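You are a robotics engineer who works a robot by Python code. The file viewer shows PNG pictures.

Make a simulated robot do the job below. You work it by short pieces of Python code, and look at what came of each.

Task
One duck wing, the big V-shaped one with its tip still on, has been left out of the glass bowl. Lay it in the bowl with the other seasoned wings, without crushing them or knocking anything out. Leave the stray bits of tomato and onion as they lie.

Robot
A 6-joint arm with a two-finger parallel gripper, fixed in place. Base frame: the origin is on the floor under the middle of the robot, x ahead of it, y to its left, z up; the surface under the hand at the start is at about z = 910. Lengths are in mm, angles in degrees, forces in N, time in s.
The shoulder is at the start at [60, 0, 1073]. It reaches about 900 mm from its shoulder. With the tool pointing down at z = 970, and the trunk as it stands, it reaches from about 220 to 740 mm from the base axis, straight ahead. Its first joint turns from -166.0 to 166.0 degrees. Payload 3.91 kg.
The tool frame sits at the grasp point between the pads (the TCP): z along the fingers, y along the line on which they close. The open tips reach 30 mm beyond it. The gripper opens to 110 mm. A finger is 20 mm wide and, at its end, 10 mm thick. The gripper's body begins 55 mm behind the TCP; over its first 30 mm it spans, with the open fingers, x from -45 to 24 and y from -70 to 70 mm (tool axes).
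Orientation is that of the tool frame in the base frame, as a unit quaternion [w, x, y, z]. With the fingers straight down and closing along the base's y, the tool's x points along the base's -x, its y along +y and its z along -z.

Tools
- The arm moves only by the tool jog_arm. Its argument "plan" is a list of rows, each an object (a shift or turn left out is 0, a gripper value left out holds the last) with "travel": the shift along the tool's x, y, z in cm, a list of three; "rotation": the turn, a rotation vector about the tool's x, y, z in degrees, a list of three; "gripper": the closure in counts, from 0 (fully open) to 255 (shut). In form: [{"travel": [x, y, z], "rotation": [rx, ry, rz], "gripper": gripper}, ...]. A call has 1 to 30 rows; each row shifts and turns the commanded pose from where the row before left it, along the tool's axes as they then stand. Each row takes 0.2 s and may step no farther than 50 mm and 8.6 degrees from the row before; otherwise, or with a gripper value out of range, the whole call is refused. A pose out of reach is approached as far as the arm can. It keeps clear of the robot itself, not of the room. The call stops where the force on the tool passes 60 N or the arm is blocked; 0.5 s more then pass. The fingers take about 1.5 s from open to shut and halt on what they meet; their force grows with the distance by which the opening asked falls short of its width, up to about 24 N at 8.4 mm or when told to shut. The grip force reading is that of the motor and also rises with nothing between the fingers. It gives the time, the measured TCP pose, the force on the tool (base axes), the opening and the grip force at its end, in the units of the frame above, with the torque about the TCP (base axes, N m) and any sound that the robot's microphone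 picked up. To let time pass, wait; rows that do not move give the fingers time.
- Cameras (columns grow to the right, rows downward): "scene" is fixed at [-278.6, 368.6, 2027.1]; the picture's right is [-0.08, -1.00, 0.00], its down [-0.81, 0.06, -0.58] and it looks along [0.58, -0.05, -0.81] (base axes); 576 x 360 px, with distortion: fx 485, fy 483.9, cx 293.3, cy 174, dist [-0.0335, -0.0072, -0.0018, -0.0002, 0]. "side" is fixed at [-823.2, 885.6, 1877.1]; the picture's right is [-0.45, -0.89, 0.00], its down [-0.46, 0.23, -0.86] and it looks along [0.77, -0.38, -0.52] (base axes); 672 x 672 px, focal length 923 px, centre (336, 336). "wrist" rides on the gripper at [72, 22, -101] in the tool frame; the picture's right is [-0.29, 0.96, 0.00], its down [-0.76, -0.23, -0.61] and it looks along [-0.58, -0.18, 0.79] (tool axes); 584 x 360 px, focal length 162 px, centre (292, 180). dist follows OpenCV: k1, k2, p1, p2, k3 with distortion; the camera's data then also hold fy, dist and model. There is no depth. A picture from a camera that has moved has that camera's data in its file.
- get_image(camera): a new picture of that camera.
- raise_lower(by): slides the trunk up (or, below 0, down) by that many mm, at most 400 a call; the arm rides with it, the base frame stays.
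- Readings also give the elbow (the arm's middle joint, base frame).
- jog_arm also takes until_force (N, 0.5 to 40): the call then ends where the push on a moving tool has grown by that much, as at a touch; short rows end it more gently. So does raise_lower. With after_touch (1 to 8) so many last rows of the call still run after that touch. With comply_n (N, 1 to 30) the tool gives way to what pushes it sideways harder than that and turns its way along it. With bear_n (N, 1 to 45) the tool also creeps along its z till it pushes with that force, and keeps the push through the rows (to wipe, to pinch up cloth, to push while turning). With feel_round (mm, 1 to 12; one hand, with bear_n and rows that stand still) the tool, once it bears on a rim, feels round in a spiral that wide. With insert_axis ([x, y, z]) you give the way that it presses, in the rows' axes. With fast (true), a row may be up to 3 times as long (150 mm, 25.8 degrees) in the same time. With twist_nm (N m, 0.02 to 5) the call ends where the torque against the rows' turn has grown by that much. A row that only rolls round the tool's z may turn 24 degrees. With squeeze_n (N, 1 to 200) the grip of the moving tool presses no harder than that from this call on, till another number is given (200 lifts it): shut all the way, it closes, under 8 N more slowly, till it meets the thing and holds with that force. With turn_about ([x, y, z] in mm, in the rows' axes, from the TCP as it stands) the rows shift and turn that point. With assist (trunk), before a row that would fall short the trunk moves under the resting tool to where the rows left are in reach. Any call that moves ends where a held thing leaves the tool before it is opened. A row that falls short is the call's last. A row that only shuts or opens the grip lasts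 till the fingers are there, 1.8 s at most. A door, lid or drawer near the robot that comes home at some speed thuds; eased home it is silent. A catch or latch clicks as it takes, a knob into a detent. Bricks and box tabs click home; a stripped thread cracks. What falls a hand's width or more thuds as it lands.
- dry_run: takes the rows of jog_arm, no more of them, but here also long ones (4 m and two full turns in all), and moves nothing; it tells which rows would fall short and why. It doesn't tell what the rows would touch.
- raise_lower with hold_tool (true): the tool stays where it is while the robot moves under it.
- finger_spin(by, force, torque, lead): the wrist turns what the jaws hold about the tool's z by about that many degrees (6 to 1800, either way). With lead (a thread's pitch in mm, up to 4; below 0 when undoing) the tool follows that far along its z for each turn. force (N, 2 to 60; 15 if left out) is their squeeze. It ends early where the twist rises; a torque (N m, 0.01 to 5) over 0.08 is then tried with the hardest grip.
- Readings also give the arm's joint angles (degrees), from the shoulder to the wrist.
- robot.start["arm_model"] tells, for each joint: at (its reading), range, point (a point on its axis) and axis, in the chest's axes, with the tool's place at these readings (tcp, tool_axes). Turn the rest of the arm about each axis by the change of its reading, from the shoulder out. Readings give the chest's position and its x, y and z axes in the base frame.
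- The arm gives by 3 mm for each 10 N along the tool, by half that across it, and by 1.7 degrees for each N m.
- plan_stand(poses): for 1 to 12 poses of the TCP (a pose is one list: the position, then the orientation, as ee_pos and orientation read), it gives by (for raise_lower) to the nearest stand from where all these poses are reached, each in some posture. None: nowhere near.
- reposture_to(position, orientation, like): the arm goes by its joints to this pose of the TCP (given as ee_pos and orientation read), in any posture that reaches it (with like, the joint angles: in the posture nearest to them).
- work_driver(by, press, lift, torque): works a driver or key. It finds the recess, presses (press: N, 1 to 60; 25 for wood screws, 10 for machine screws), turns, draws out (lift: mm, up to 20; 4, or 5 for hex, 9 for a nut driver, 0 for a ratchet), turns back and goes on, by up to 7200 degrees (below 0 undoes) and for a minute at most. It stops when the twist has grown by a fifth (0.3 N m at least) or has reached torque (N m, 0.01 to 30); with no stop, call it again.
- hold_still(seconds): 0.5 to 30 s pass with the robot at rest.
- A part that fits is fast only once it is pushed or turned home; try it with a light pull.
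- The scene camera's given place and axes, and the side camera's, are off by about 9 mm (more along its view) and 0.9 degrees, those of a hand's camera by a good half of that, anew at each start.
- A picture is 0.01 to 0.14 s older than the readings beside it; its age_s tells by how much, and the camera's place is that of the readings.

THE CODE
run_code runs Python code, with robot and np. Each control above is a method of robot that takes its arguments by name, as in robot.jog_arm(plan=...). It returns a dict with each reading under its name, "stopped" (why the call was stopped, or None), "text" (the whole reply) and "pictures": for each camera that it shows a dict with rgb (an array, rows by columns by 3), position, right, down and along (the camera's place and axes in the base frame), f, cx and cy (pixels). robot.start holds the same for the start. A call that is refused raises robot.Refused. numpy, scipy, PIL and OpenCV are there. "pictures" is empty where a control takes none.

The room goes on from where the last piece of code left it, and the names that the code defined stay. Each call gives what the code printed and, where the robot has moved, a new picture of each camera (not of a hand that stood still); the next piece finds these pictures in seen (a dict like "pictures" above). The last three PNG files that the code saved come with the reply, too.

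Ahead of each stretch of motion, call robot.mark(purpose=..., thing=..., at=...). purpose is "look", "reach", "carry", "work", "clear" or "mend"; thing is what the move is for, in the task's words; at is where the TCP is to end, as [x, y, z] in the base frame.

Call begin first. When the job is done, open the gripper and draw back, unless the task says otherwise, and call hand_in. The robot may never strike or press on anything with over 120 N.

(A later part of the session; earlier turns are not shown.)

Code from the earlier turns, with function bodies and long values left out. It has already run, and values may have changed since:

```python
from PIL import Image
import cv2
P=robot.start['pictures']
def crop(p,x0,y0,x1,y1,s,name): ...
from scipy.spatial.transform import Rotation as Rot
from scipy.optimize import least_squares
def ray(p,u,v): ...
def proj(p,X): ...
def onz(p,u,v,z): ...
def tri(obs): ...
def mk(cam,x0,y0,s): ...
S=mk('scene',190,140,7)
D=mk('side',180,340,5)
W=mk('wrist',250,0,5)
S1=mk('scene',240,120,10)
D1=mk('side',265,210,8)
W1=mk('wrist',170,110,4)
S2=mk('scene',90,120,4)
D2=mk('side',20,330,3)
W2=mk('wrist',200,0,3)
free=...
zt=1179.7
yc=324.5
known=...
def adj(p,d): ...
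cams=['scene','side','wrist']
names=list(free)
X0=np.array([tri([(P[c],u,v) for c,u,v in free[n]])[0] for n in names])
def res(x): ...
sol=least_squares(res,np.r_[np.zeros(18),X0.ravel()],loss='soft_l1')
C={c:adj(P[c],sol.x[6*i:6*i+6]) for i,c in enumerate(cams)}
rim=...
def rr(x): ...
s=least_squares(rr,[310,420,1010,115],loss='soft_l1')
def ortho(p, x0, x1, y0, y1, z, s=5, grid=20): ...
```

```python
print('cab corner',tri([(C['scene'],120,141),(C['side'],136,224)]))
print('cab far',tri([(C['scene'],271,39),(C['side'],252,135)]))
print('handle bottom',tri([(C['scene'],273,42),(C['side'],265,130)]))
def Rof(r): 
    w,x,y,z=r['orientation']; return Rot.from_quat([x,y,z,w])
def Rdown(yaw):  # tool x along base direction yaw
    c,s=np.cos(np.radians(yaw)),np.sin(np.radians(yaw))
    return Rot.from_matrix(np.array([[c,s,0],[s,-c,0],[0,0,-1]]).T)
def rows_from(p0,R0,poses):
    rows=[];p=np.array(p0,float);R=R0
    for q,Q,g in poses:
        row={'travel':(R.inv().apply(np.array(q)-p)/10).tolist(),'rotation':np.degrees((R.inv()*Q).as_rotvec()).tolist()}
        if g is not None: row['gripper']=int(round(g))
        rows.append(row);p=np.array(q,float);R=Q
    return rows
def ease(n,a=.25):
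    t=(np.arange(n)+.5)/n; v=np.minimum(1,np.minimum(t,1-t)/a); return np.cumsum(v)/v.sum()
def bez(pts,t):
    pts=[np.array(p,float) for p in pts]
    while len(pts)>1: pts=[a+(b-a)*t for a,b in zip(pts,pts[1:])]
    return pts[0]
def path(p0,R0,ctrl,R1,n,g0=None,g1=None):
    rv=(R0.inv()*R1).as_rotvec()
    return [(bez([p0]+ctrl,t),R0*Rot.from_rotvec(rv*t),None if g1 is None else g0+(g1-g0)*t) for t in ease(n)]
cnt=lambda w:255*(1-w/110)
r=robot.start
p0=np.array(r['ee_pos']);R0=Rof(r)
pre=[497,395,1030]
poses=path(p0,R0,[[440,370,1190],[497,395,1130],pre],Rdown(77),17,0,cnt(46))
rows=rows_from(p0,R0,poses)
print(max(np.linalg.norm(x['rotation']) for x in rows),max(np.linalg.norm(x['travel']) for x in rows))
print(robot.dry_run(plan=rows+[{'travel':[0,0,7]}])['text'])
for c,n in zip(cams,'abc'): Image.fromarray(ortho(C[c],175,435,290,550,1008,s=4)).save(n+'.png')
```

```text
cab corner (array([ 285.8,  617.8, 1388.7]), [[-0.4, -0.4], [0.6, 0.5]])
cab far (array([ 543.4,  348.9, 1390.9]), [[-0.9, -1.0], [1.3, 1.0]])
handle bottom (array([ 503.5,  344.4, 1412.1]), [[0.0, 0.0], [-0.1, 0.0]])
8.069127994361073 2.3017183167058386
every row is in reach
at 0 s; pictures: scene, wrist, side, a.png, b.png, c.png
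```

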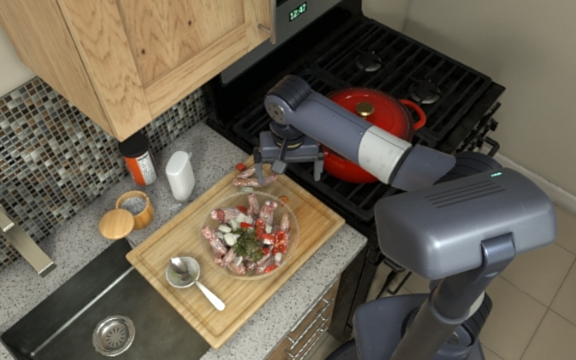

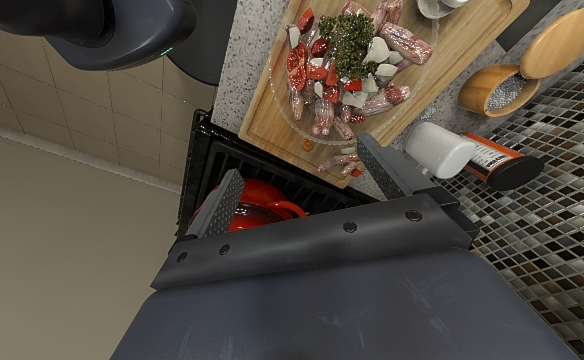

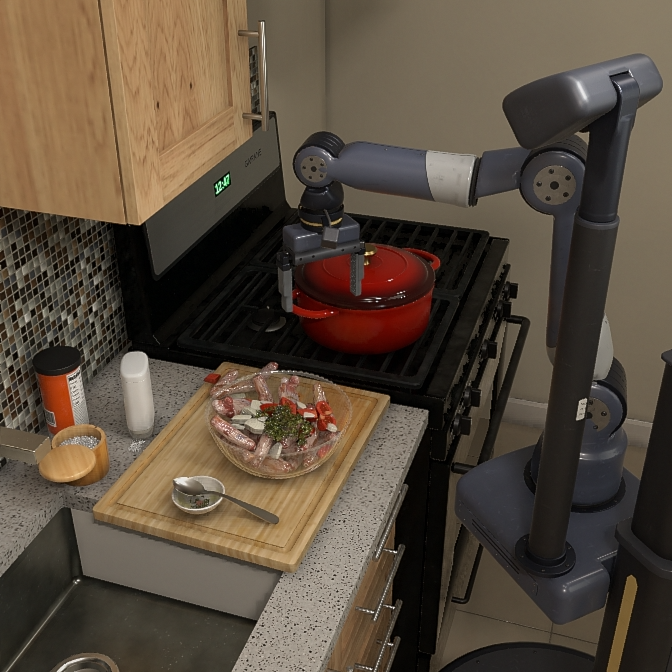

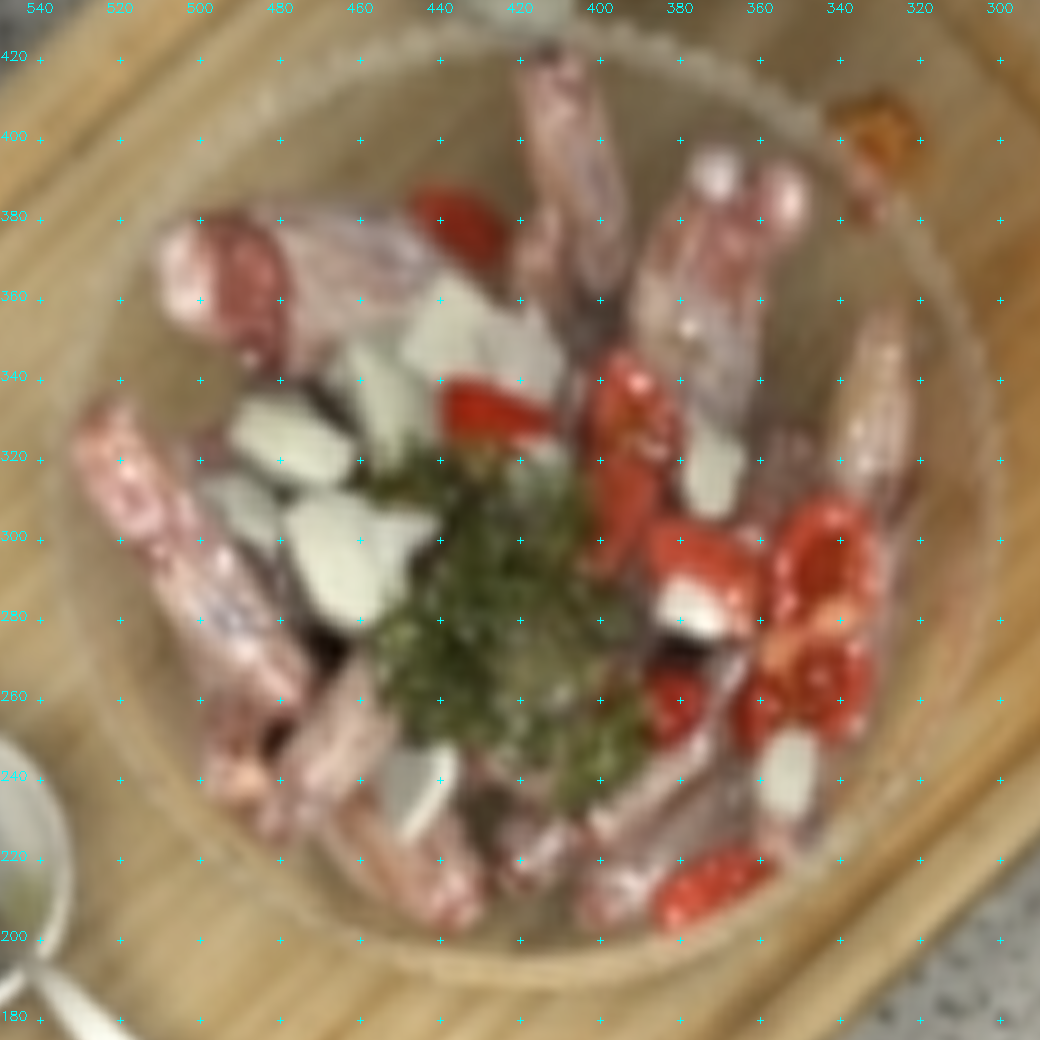

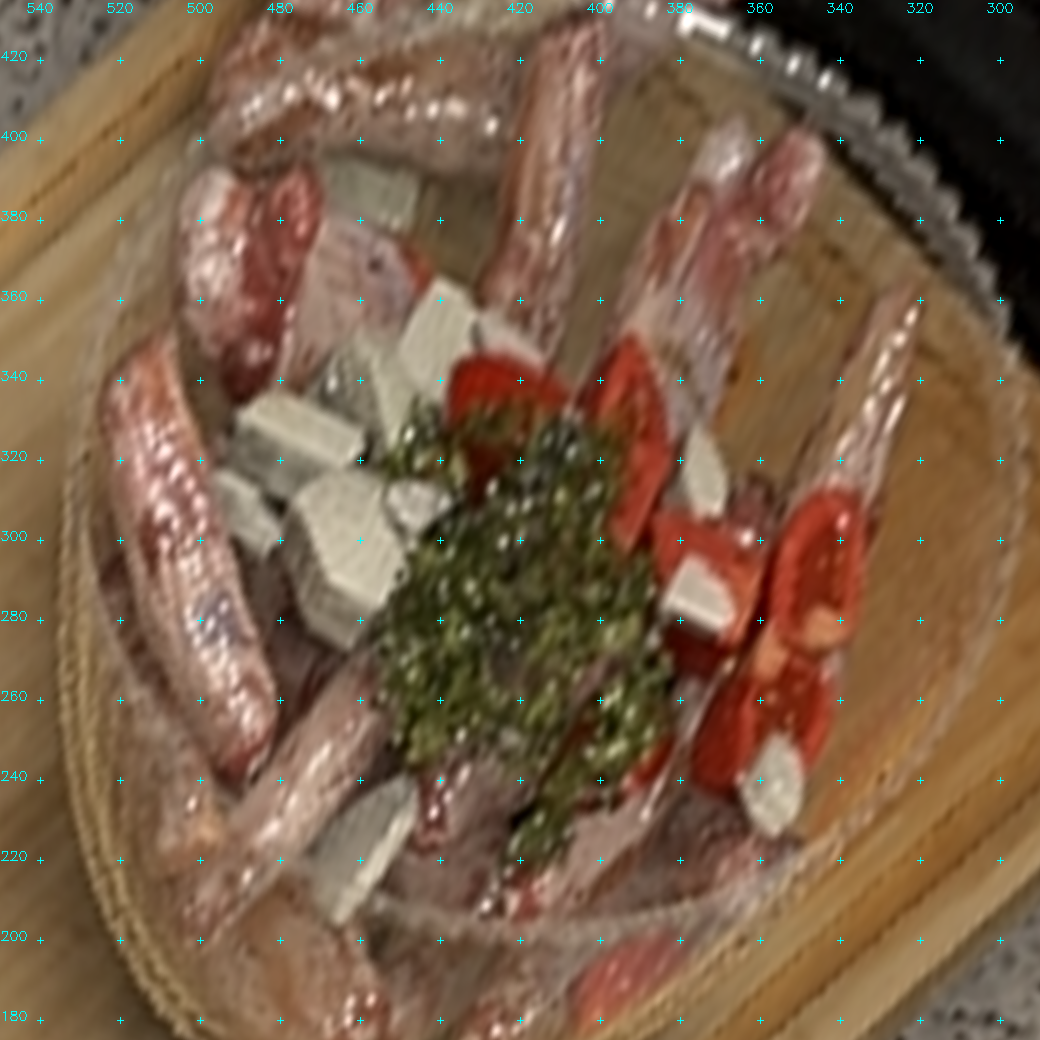

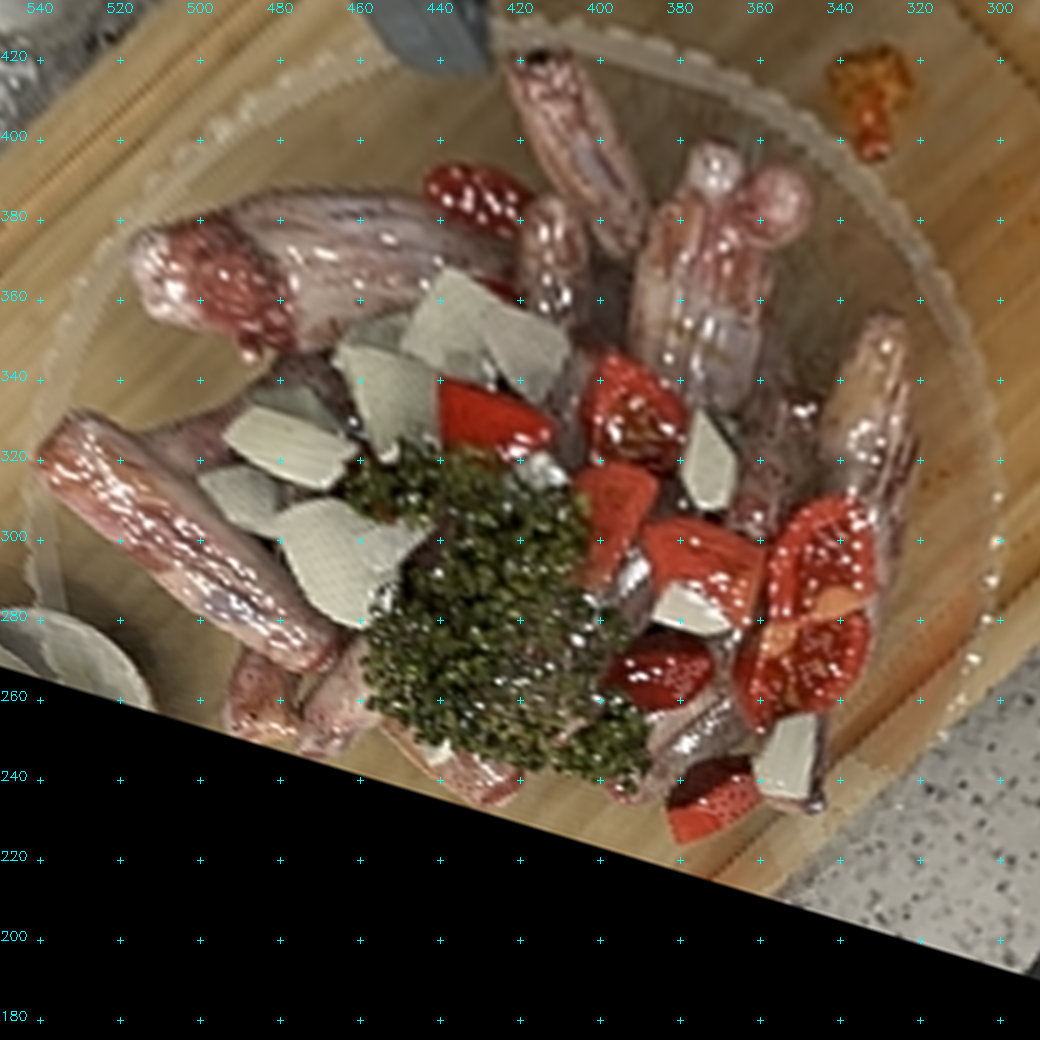

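```python
def cabclear(q):
    w=np.array(q)+[0,0,205]; d=634-(0.722*w[0]+0.692*w[1]); dz=1388-w[2]
    c=np.hypot(max(d,0),max(dz,0))
    h=np.hypot(np.hypot(w[0]-503,w[1]-344),max(1405-w[2],0))-7
    return min(c,h)-65
pre=[497,395,1025]
poses=path(p0,R0,[[385,345,1115],[497,395,1105],pre],Rdown(77),17,0,cnt(46))
cl=[round(cabclear(q)) for q,_,_ in poses];print(cl)
assert min(cl)>50
robot.mark(purpose='reach',thing='the V-shaped duck wing',at=pre)
r=robot.jog_arm(plan=rows_from(p0,R0,poses));print(r['text'])
cmd_p,cmd_R=np.array(pre,float),Rdown(77)
```

```text
[91, 87, 80, 70, 60, 50, 40, 33, 31, 33, 39, 49, 62, 75, 84, 91, 93]
Traceback (most recent call last):
  File "code8", line 10, in <module>
    assert min(cl)>50
           ^^^^^^^^^^
AssertionError
at 0 s; pictures: none, as the robot has not moved
```

```python
poses=path(p0,R0,[[360,335,1095],[490,392,1090],pre],Rdown(77),17,0,cnt(46))
cl=[round(cabclear(q)) for q,_,_ in poses];print(cl)
print([np.round(q).tolist() for q,_,_ in poses])
assert min(cl)>45
robot.mark(purpose='reach',thing='the V-shaped duck wing',at=pre)
r=robot.jog_arm(plan=rows_from(p0,R0,poses));print(r['text'])
cmd_p,cmd_R=np.array(pre,float),Rdown(77)
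```

```text
[92, 89, 86, 80, 74, 66, 58, 52, 48, 48, 51, 58, 68, 78, 86, 91, 93]
[[341.0, 325.0, 1207.0], [343.0, 326.0, 1197.0], [347.0, 328.0, 1183.0], [355.0, 332.0, 1166.0], [368.0, 338.0, 1147.0], [382.0, 344.0, 1131.0], [398.0, 351.0, 1117.0], [415.0, 359.0, 1104.0], [432.0, 366.0, 1093.0], [448.0, 373.0, 1083.0], [463.0, 380.0, 1072.0], [476.0, 386.0, 1062.0], [487.0, 390.0, 1050.0], [493.0, 393.0, 1040.0], [496.0, 394.0, 1032.0], [497.0, 395.0, 1027.0], [497.0, 395.0, 1025.0]]
time: 4.5
ee_pos: [497.4, 395.0, 1026.7]
orientation: [-0.001, 0.781, 0.624, 0.0]
wrist_force: [0.3, -0.4, -0.5]
wrist_torque: [-0.01, -0.02, 0.0]
width: 45.6
grasp_force: 0.1
joint angles: [-41.9, 50.9, 0.0, 50.1, 0.2, 78.8, 144.7]
elbow: [254.9, 176.0, 1327.0]
joints allow a turn about the tool's z of: [20.0, -310.0]
trunk travel left (down, up): [-513.0, 77.0]
chest position: [1.0, 2.2, 1072.3]
chest axes: [[1.0, 0.0, -0.0008], [0.0, 1.0, -0.0014], [0.0008, 0.0014, 1.0]]
at 4 s; pictures: scene, wrist, side
```

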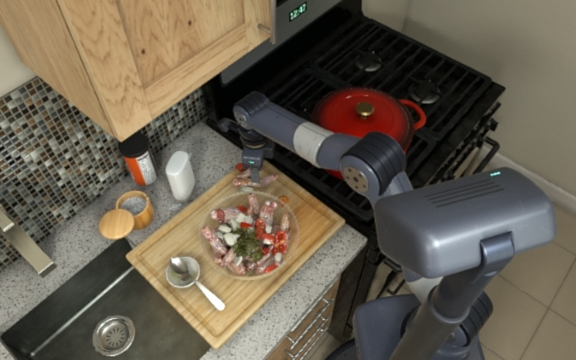

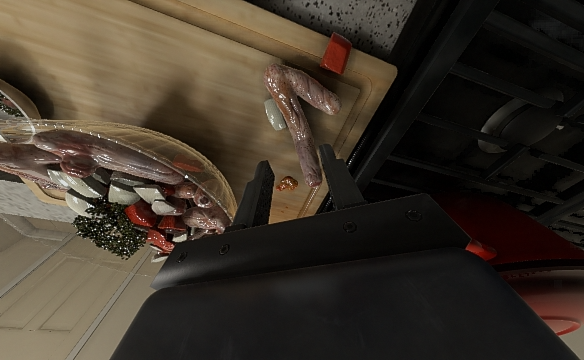

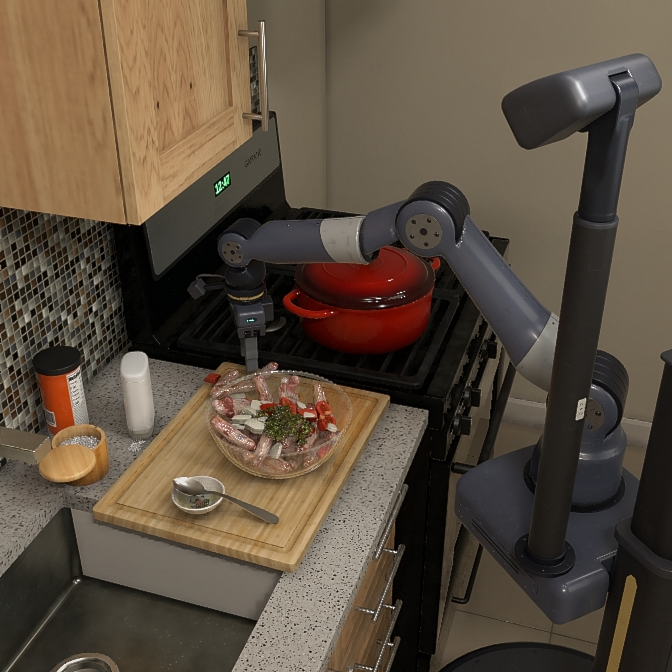

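```python
dW=sol.x[12:18]; Rs=Rof(robot.start)
dWt=np.r_[Rs.inv().apply(dW[:3]),Rs.inv().apply(dW[3:])]
def fix(pics,r):
    R=Rof(r);o={}
    for i,c in enumerate(cams):
        if c in pics: o[c]=adj(pics[c],np.r_[R.apply(dWt[:3]),R.apply(dWt[3:])] if c=='wrist' else sol.x[6*i:6*i+6])
    return o
raw1=dict(seen);r1=r;C1=fix(seen,r)
crop(C1['wrist'],230,20,380,210,6,'a.png')
Image.fromarray(ortho(C1['wrist'],430,620,310,510,940)).save('b.png')
crop(C1['side'],190,320,310,420,8,'c.png')
R=Rof(r);h=r['width']/2
for t in([10,h,30],[10,h+10,30],[-10,h,30],[10,-h,30],[10,-h-10,30],[-10,-h,30]):
    X=R.apply(t)+r['ee_pos'];print(t,((proj(C1['wrist'],X)[0]+.5-[230,20])*6).round(),((proj(C1['side'],X)[0]+.5-[190,320])*8).round())
for n in('tip','tomato','onion','corner','drum','orange'):
    X=tri([(C[c],u,v) for c,u,v in free[n]])[0];print(n,X,((proj(C1['wrist'],X)[0]+.5-[230,20])*6).round())
```

```text
[10, 22.8, 30] [513. 763.] [410. 283.]
[10, 32.8, 30] [582. 744.] [403. 260.]
[-10, 22.8, 30] [540. 876.] [498. 272.]
[10, -22.8, 30] [219. 844.] [441. 389.]
[10, -32.8, 30] [159. 860.] [448. 412.]
[-10, -22.8, 30] [266. 945.] [531. 377.]
tip [496.3 346.3 973.8] [496. 985.]
tomato [568.8 442.2 930.7] [623. 236.]
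onion [486.2 424.5 937.4] [253. 606.]
corner [620.3 400.8 926.3] [991. 312.]
drum [547.1 403.7 947.8] [604. 554.]
orange [447.5 328.7 938.9] [ 338. 1020.]
at 4 s; pictures: a.png, b.png, c.png
```

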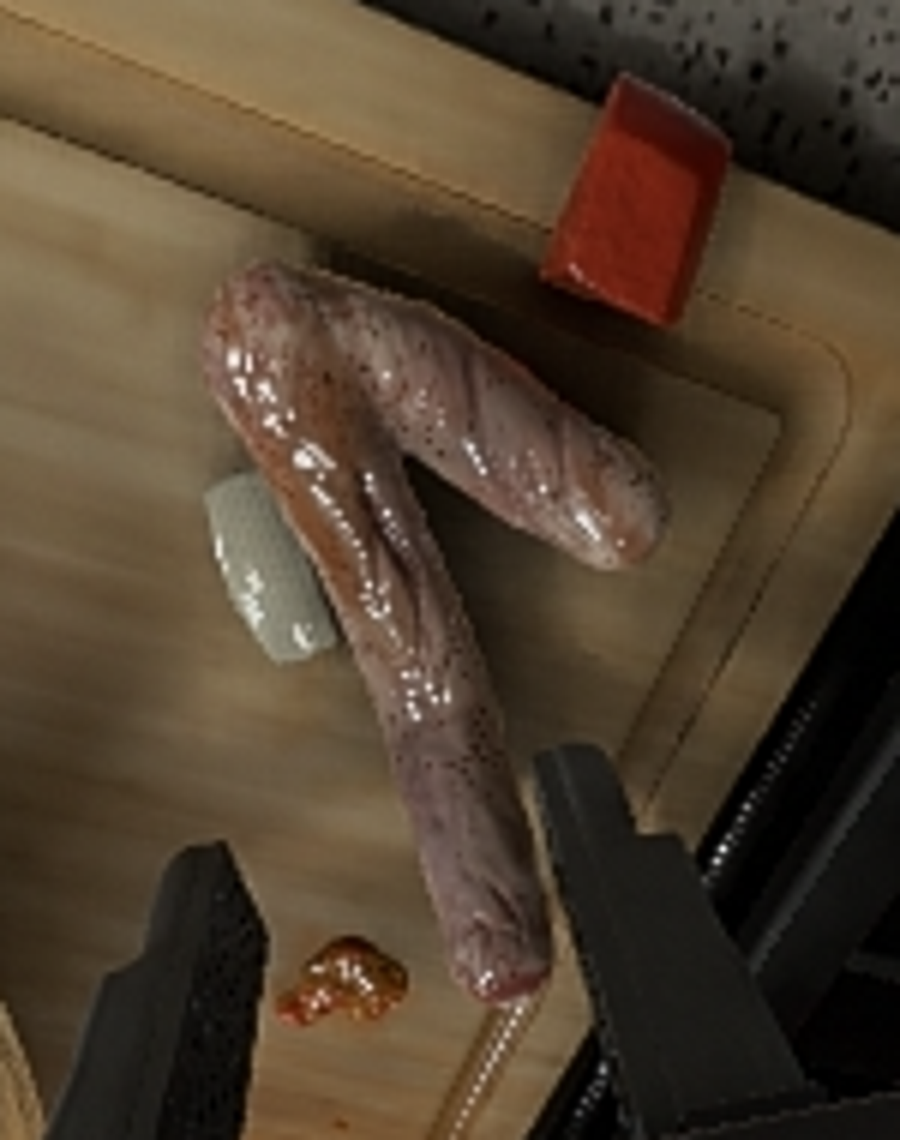

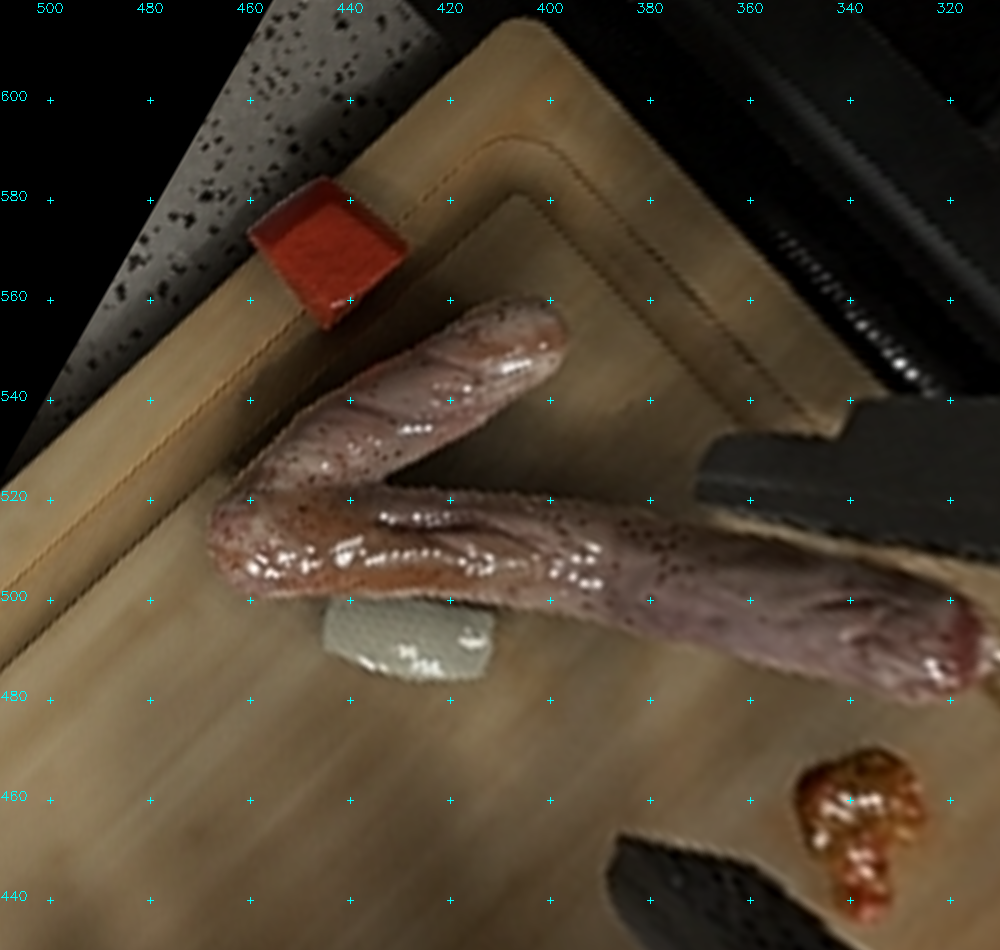

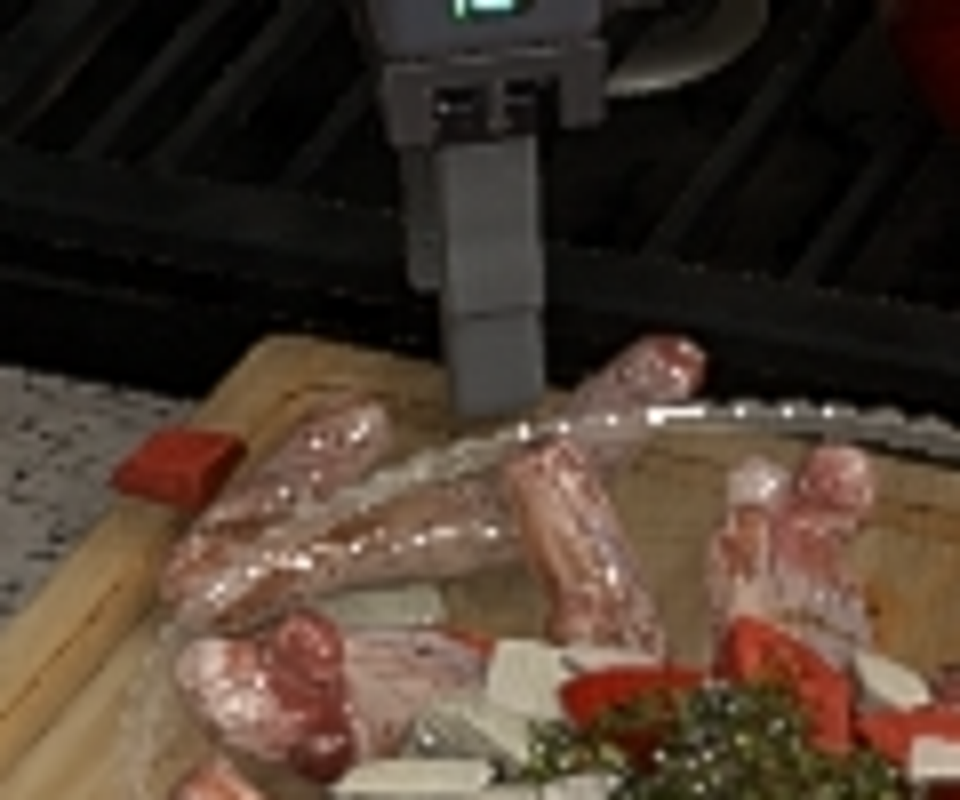

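```python
V=mk('w1',230,20,6);D3=mk('side',190,320,8)
crop(raw1['wrist'],0,100,260,280,4,'a.png')
free['tip'].append(V(500,975));free['tomato']=[S(353,183),D(162,186),W(533,863),V(640,195)]
free['onion']=[S(398,343),D(290,276),W(490,754),V(268,568)]
free['corner'].append(('w1',397,67));free['drum'].append(V(625,530));free['orange'].append(V(362,975))
free['elbow']=[S(312,293),D(167,268),V(255,305)]
free['groove']=[W(458,893),V(780,415)]
R=Rof(r1);h=r1['width']/2
T=lambda t:(R.apply(t)+r1['ee_pos']).tolist()
known2=known+[(T([10,h,30]),[V(533,757)]),(T([10,h+10,30]),[V(602,742),D3(412,288)]),(T([10,-h,30]),[V(226,840)]),(T([10,-h-10,30]),[V(172,852),D3(457,418)]),(T([-10,-h,30]),[V(270,938)]),(T([-10,-h-10,30]),[D3(542,408)])]
def wadj(p,r,d):
    R=Rof(r);return adj(p,np.r_[R.apply(d[:3]),R.apply(d[3:])])
def allc(x):
    return {'scene':adj(P['scene'],x[:6]),'side':adj(P['side'],x[6:12]),'wrist':wadj(P['wrist'],robot.start,x[12:18]),'w1':wadj(raw1['wrist'],r1,x[12:18])}
names=list(free)
x0=np.r_[sol.x[:12],dWt];C=allc(x0)
X0=np.array([tri([(C[c],u,v) for c,u,v in free[n]])[0] for n in names])
def res(x):
    C=allc(x);r=[]
    for i in range(3):
        k=.55 if i==2 else 1
        r+=list(x[6*i:6*i+3]/(6*k))+list(x[6*i+3:6*i+6]/(.55*k))
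    Xs=x[18:].reshape(-1,3)
    for n,X in zip(names,Xs):
        for c,u,v in free[n]: r+=list((proj(C[c],X)[0]-[u,v])/0.8)
    for X,obs in known2:
        for c,u,v in obs: r+=list((proj(C[c],X)[0]-[u,v])/1.2)
    zs=[Xs[names.index(n)][2] for n in('corner','cornerR','cornerL','cornerN')]
    r+=list((np.array(zs)-np.mean(zs))/1.5)
    return np.array(r)
sol2=least_squares(res,np.r_[x0,X0.ravel()],loss='soft_l1')
print(sol2.x[:18].reshape(3,6).round(2),np.sqrt(np.mean(sol2.fun**2)))
C=allc(sol2.x)
for n in names: print(n,tri([(C[c],u,v) for c,u,v in free[n]]))
for X,obs in known2: print(np.round(X),[(c,(proj(C[c],X)[0]-[u,v]).round(1).tolist()) for c,u,v in obs])
Image.fromarray(ortho(C['w1'],430,620,310,510,945)).save('b.png')
Image.fromarray(ortho(C['wrist'],430,620,310,510,945)).save('c.png')
```

```text
[[ 4.92 -1.2  -1.51 -0.71 -0.74  0.34]
 [-7.13 -5.24  4.84 -0.08 -0.47  0.07]
 [ 4.6  -4.16  2.31 -0.52 -0.35 -0.06]] 0.5770884864907571
tip (array([497.7, 347.7, 974.3]), [[0.0, 0.0], [0.5, 0.0], [0.4, -0.0], [0.2, -0.1]])
tomato (array([571.8, 444.6, 933.3]), [[0.1, 0.1], [-0.3, 0.4], [0.2, 0.4], [-0.3, 1.1]])
onion (array([491.1, 426.5, 935.8]), [[0.5, -0.4], [-1.3, 0.6], [0.1, -0.2], [0.1, 1.5]])
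knobW (array([ 393.1,  372.3, 1010. ]), [[0.2, -0.3], [0.0, 0.2], [0.2, -0.3]])
knobP (array([ 384.9,  356.3, 1011.4]), [[-0.1, 0.1], [0.6, 0.2], [0.4, 0.3]])
onion2 (array([ 245.9,  354.2, 1000.9]), [[0.1, -0.4], [0.1, 0.4], [0.2, -0.5]])
onion3 (array([ 324.1,  478. , 1011. ]), [[-0.0, 0.1], [0.1, 0.0], [0.1, 0.2]])
wingend (array([ 412.7,  413. , 1018.4]), [[0.4, 0.1], [-0.4, -0.1], [0.2, -0.1]])
corner (array([623.3, 402.6, 926.6]), [[0.2, 0.1], [0.2, -0.0], [0.3, 0.0]])
drum (array([551.1, 405. , 946.9]), [[-0.5, -0.3], [-0.4, -0.2], [-0.3, -0.1]])
redbit (array([ 330.1,  427.2, 1012.9]), [[0.1, -0.1], [0.3, 0.2], [0.5, 0.1]])
cornerR (array([377.2, 172.4, 927.1]), [[-0.2, 0.1], [-0.3, 0.2], [-0.4, 0.3]])
cornerL (array([309.7, 733.1, 929.3]), [[0.4, -0.1], [-0.2, 0.4], [0.8, -0.3]])
cornerN (array([ 67.4, 503.9, 925. ]), [[0.1, 0.1], [-0.2, -0.0]])
counterR (array([332. , 116.6, 905.3]), [[-0.2, 0.1], [-0.1, 0.2], [-0.3, 0.3]])
lid (array([372.8, 750.9, 983. ]), [[-0.1, -0.1], [0.1, 0.1]])
can (array([ 568.9,  715.4, 1054. ]), [[-0.1, 0.5], [-0.0, -0.2], [-0.2, 0.5]])
white (array([ 506.3,  598.8, 1046.5]), [[-0.4, 0.1], [0.1, -0.3], [-0.6, -0.1]])
salt (array([462. , 624.2, 909.9]), [[0.5, -0.5], [-0.5, 0.3], [0.3, -0.5]])
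orange (array([455.4, 329.7, 928.2]), [[-0.1, 0.2], [0.0, 0.2], [0.1, 0.1]])
onion4 (array([ 320.7,  374. , 1004.9]), [[0.1, -0.2], [0.2, 0.2], [0.2, -0.1]])
onion5 (array([ 283.2,  378.2, 1010.2]), [[0.3, -0.0], [-0.4, 0.0], [0.2, -0.2]])
elbow (array([513.5, 462.4, 938.5]), [[-0.5, 0.3], [0.3, -0.2], [0.9, 0.5]])
groove (array([584.9, 402.2, 926.4]), [[0.1, -0.1], [0.1, 0.1]])
[ 330.  380. 1180.] [('side', [0.5, -0.3]), ('wrist', [-0.3, -0.4])]
[ 330.  390. 1180.] [('side', [0.5, 0.7]), ('wrist', [0.0, -2.1])]
[ 350.  390. 1180.] [('side', [0.4, -0.5])]
[ 350.  380. 1180.] [('wrist', [0.4, -1.1])]
[ 330.  270. 1180.] [('side', [-0.2, 0.2]), ('wrist', [0.8, -1.2])]
[ 330.  260. 1180.] [('side', [-0.1, -0.1]), ('wrist', [-0.9, -0.4])]
[ 350.  270. 1180.] [('side', [-0.4, -0.9]), ('wrist', [1.7, 0.1])]
[ 330.  384. 1180.] [('scene', [0.0, 0.1])]
[ 330.  264. 1180.] [('scene', [-0.6, 0.1])]
[522. 400. 997.] [('w1', [-2.8, 0.2])]
[532. 398. 997.] [('w1', [-2.8, -0.5]), ('side', [0.1, -3.0])]
[477. 410. 997.] [('w1', [-0.7, -0.0])]
[468. 412. 997.] [('w1', [-1.8, 0.8]), ('side', [0.1, -0.4])]
[473. 390. 997.] [('w1', [-0.3, 0.5])]
[463. 393. 997.] [('side', [0.7, -0.6])]
at 4 s; pictures: a.png, b.png, c.png
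```

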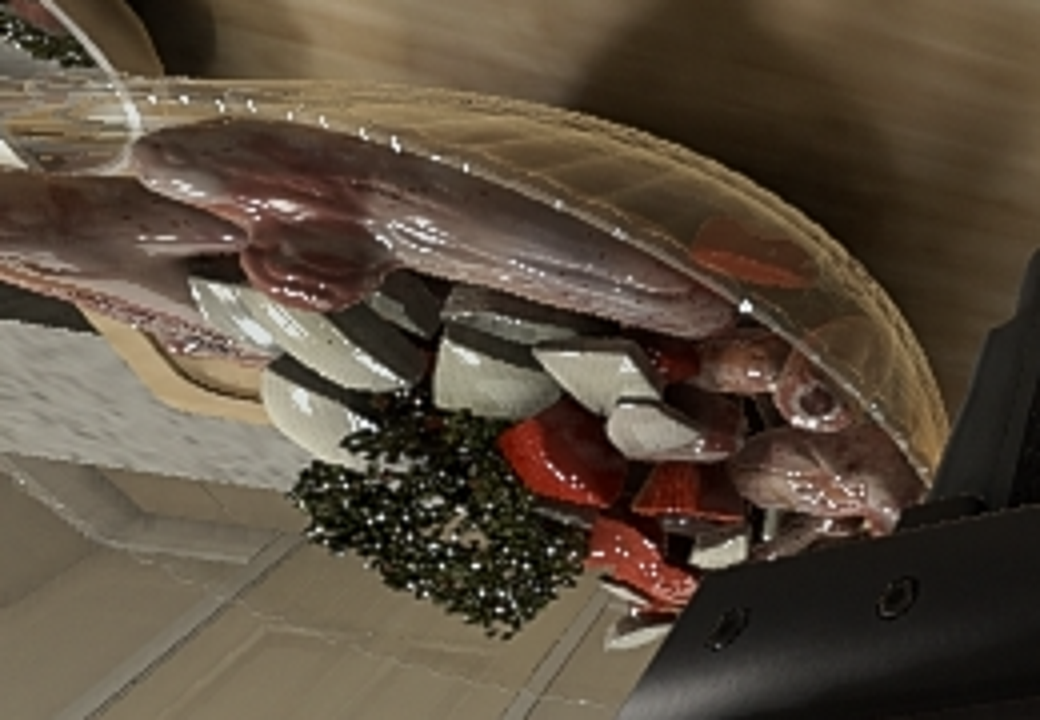

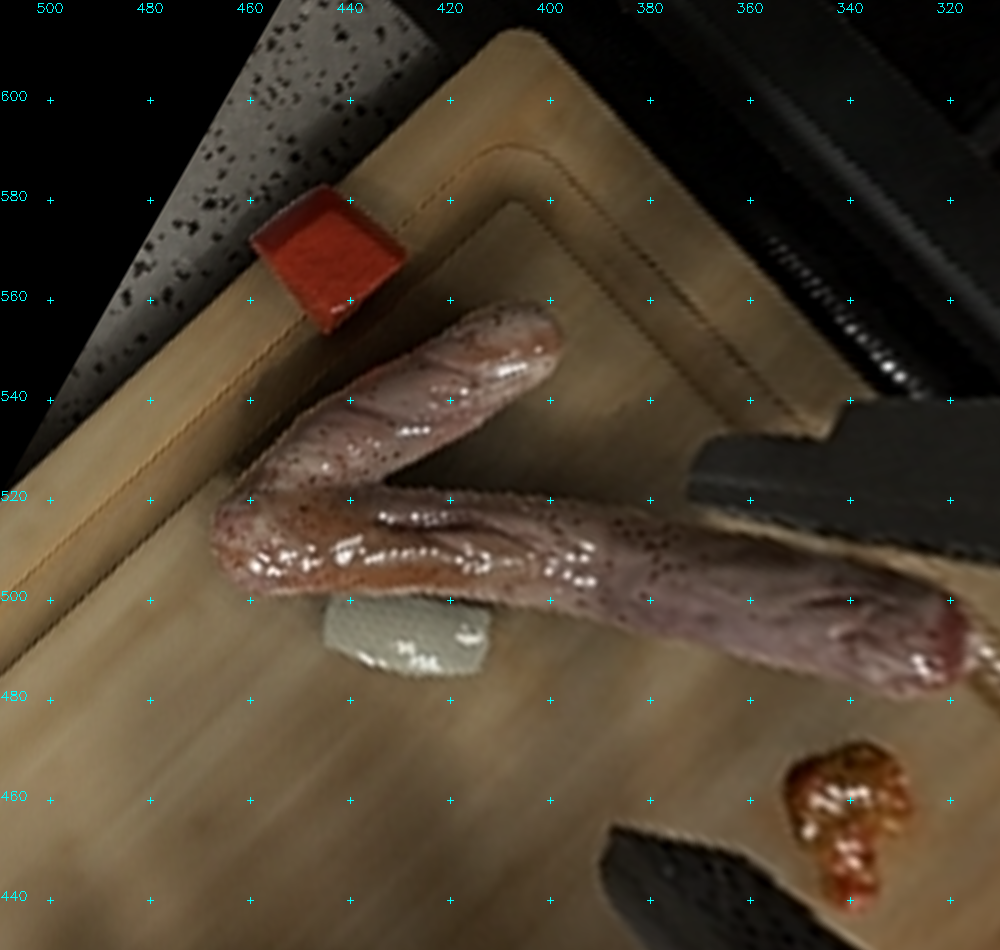

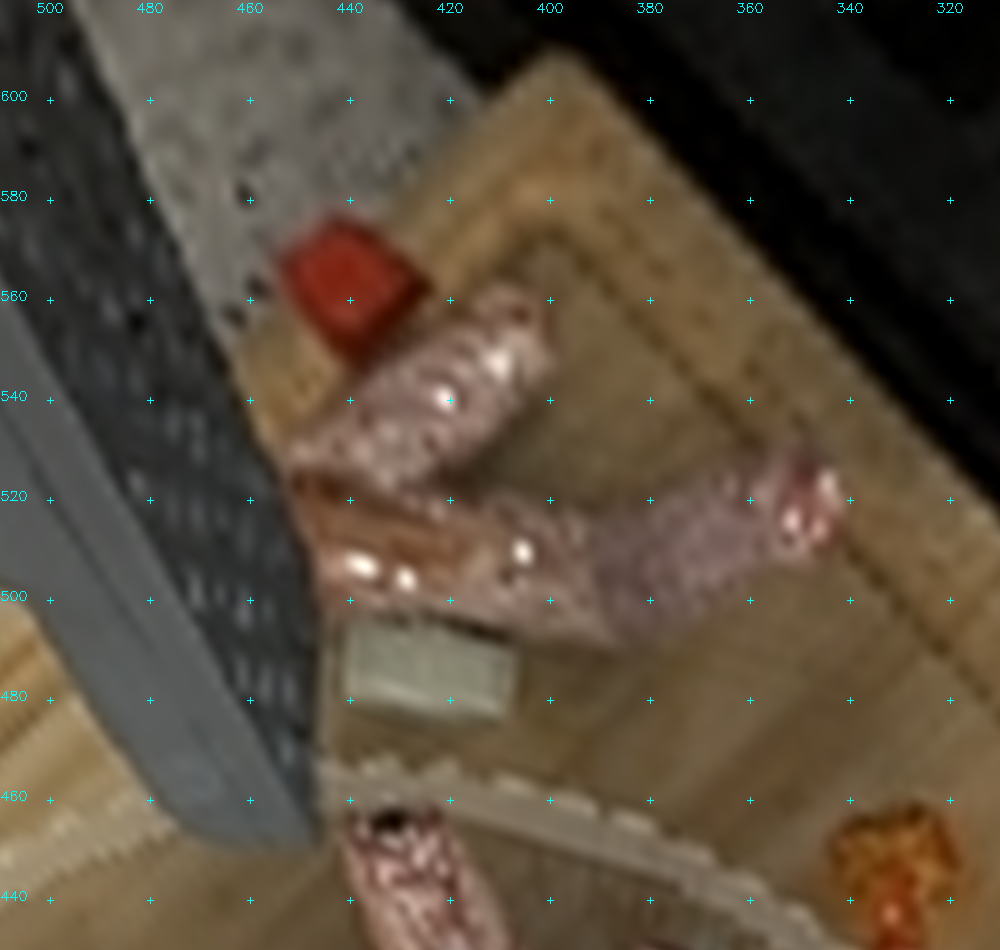

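```python
xs=sol2.x
def fix(pics,r): return {'scene':adj(pics['scene'],xs[:6]),'side':adj(pics['side'],xs[6:12]),'wrist':wadj(pics['wrist'],r,xs[12:18])}
g=[507.5,393.5,961]
poses=path(np.array(r['ee_pos']),Rof(r),[[507.5,393.5,1010],[507.5,393.5,995],g],Rdown(83),9)
R1=Rof(r);rv=(R1.inv()*Rdown(83)).as_rotvec()
poses=[(q,R1*Rot.from_rotvec(rv*min(1,(i+1)/5)),cnt(35)) for i,(q,_,_) in enumerate(poses)]
robot.mark(purpose='reach',thing='the V-shaped duck wing',at=g)
r=robot.jog_arm(plan=rows_from(r['ee_pos'],Rof(r),poses),until_force=5);print(r['text'])
```

```text
time: 7.8
ee_pos: [505.9, 392.6, 959.5]
orientation: [-0.001, 0.752, 0.66, -0.001]
wrist_force: [-0.2, 0.0, 1.0]
wrist_torque: [0.02, 0.01, -0.03]
width: 34.7
grasp_force: 0.0
joint angles: [-41.2, 56.0, 0.0, 52.7, 0.1, 71.3, 138.6]
elbow: [275.2, 187.4, 1300.1]
joints allow a turn about the tool's z of: [30.0, -310.0]
trunk travel left (down, up): [-513.0, 77.0]
chest position: [-0.8, 1.2, 1072.0]
chest axes: [[1.0, 0.0, -0.0009], [0.0, 1.0, -0.0014], [0.0009, 0.0014, 1.0]]
at 8 s; pictures: scene, wrist, side
```

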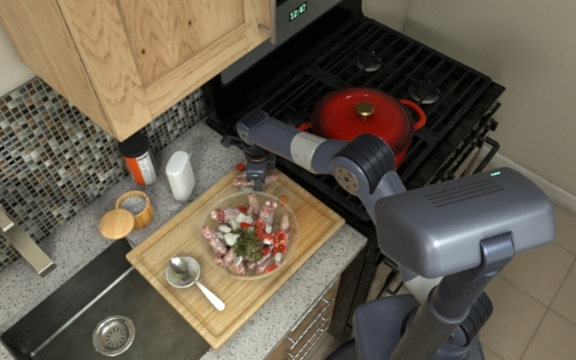

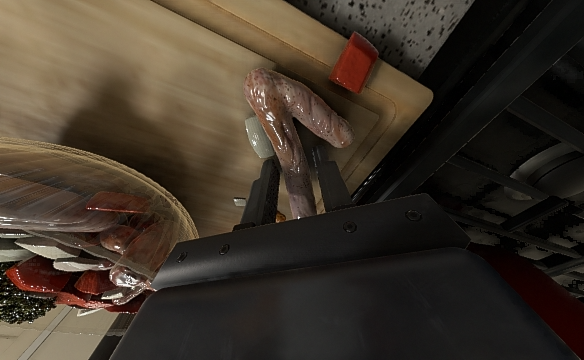

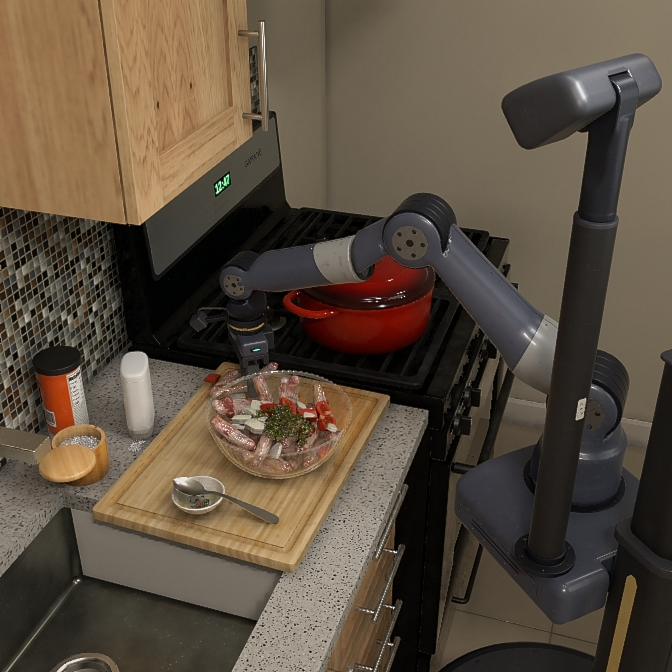

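```python
raw2=dict(seen);r2=r;C2=fix(seen,r)
def cropg(p,x0,y0,x1,y1,s,name,gam=.6):
    a=(255*(p['rgb']/255.)**gam).astype(np.uint8)
    Image.fromarray(a).crop((x0,y0,x1,y1)).resize(((x1-x0)*s,(y1-y0)*s),Image.BICUBIC).save(name)
cropg(C2['wrist'],220,55,380,235,6,'a.png')
Image.fromarray((255*(ortho(C2['wrist'],430,620,310,510,936)/255.)**.6).astype(np.uint8)).save('b.png')
crop(C2['side'],190,320,310,420,8,'c.png')
```

```text
at 8 s; pictures: a.png, b.png, c.png
```

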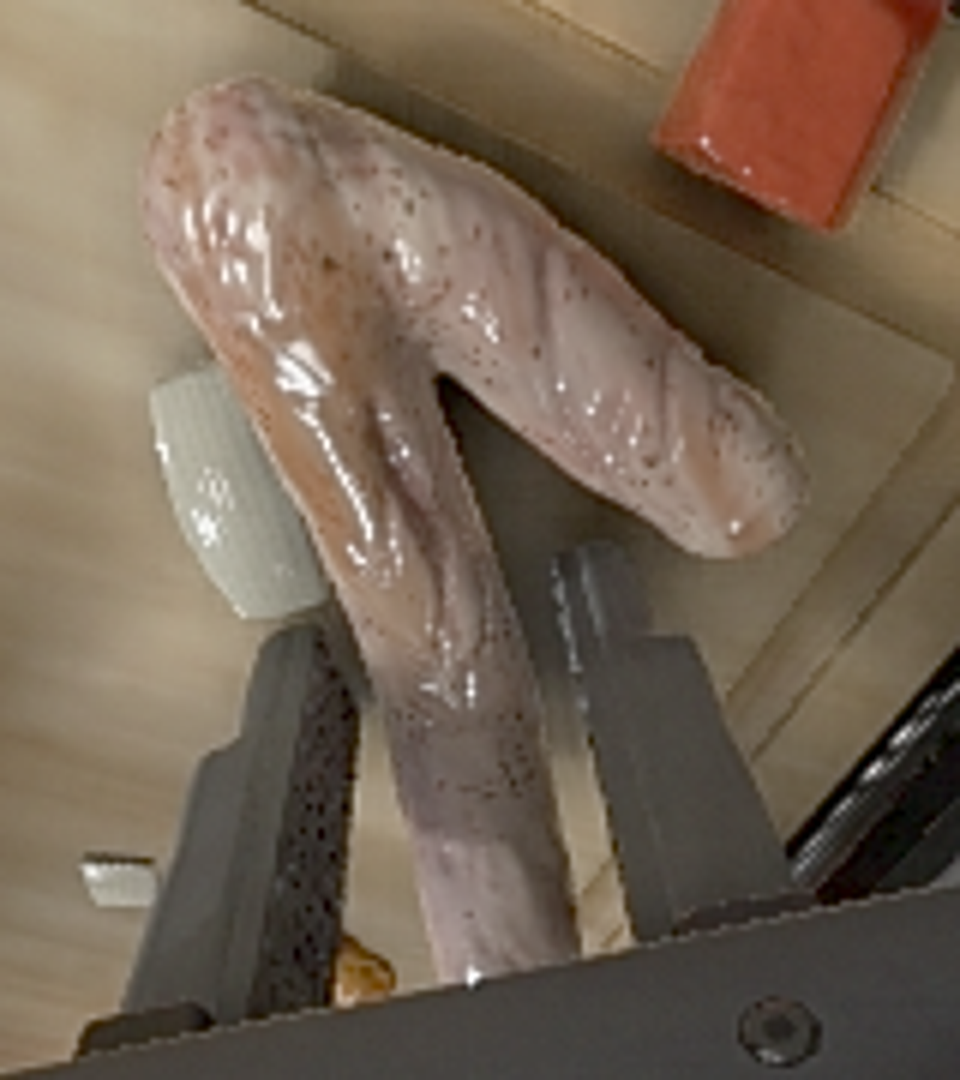

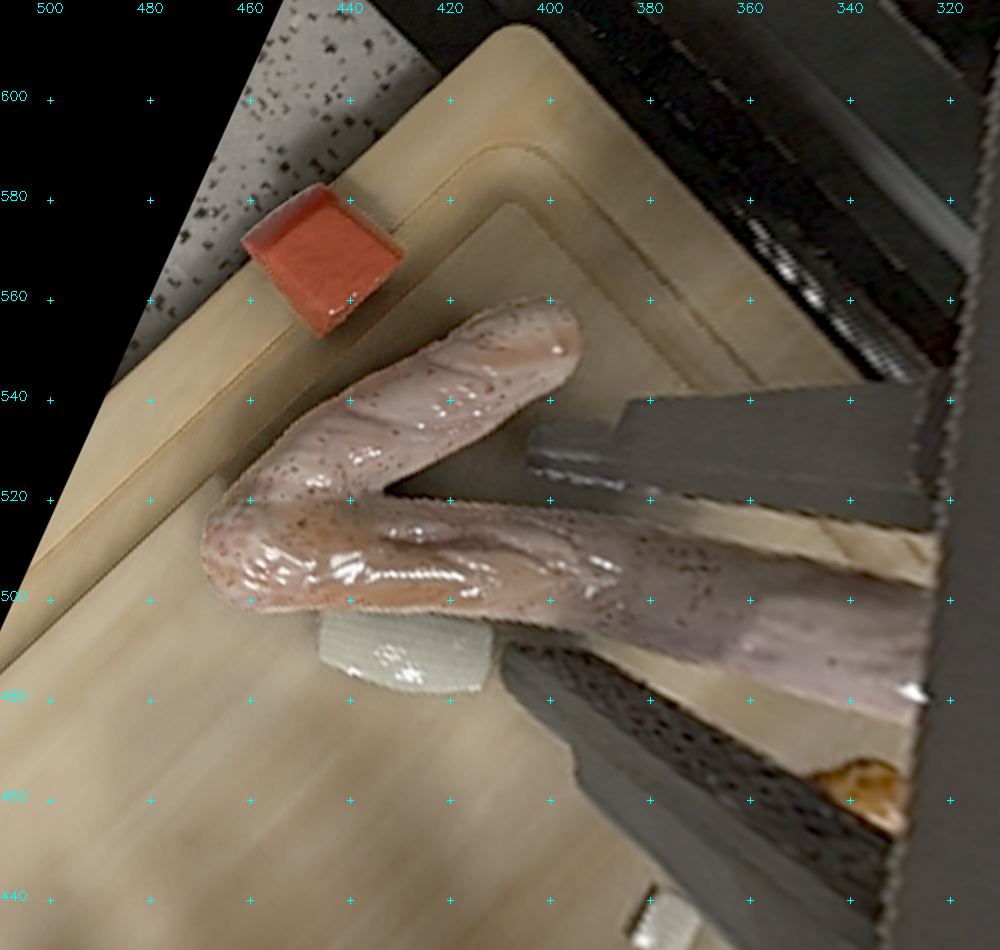

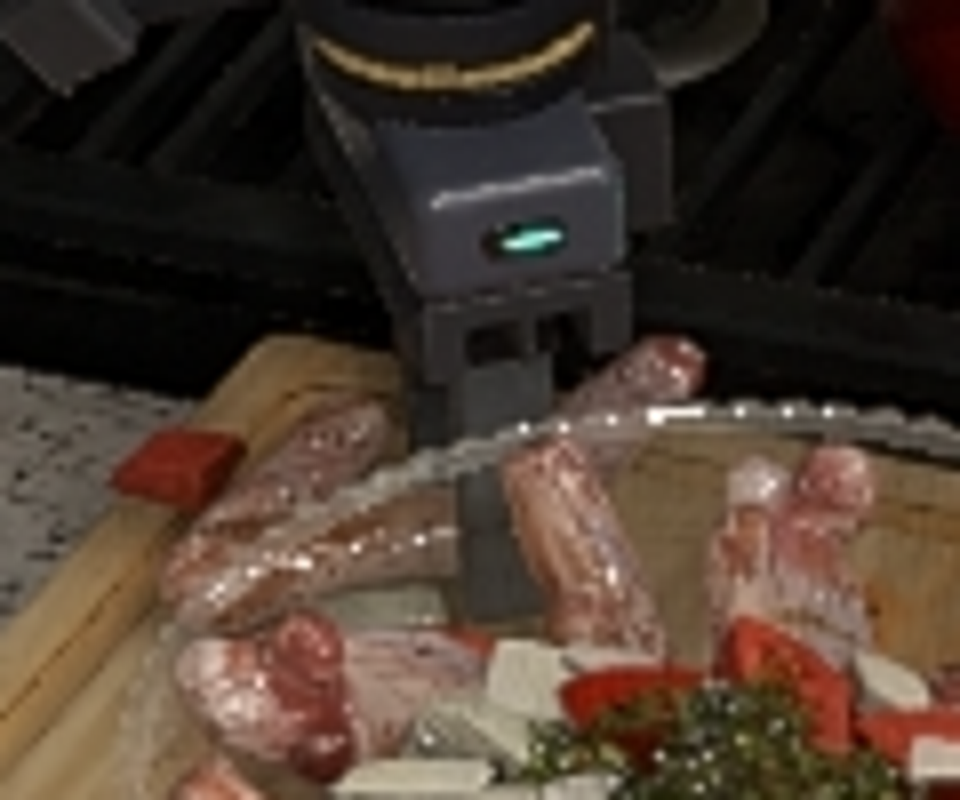

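```python
r=robot.jog_arm(plan=[{'gripper':255}],squeeze_n=12);print(r['text'])
w=robot.get_image(camera='wrist')['pictures']['wrist']
cropg(w,220,55,380,235,6,'a.png')
```

```text
time: 9.0
ee_pos: [506.0, 392.7, 959.7]
orientation: [0.004, 0.752, 0.66, 0.0]
wrist_force: [0.2, -0.8, 0.3]
mean force: [0.06, 0.17, -0.04]
wrist_torque: [0.0, 0.01, -0.02]
width: 21.5
grasp_force: 10.9
joint angles: [-41.4, 55.9, 0.0, 52.8, -0.3, 71.2, 138.9]
elbow: [275.2, 187.4, 1300.1]
joints allow a turn about the tool's z of: [30.0, -310.0]
trunk travel left (down, up): [-513.0, 77.0]
chest position: [-0.8, 1.2, 1072.0]
chest axes: [[1.0, 0.0, -0.0009], [0.0, 1.0, -0.0014], [0.0009, 0.0014, 1.0]]
at 9 s; pictures: scene, wrist, side, a.png
```

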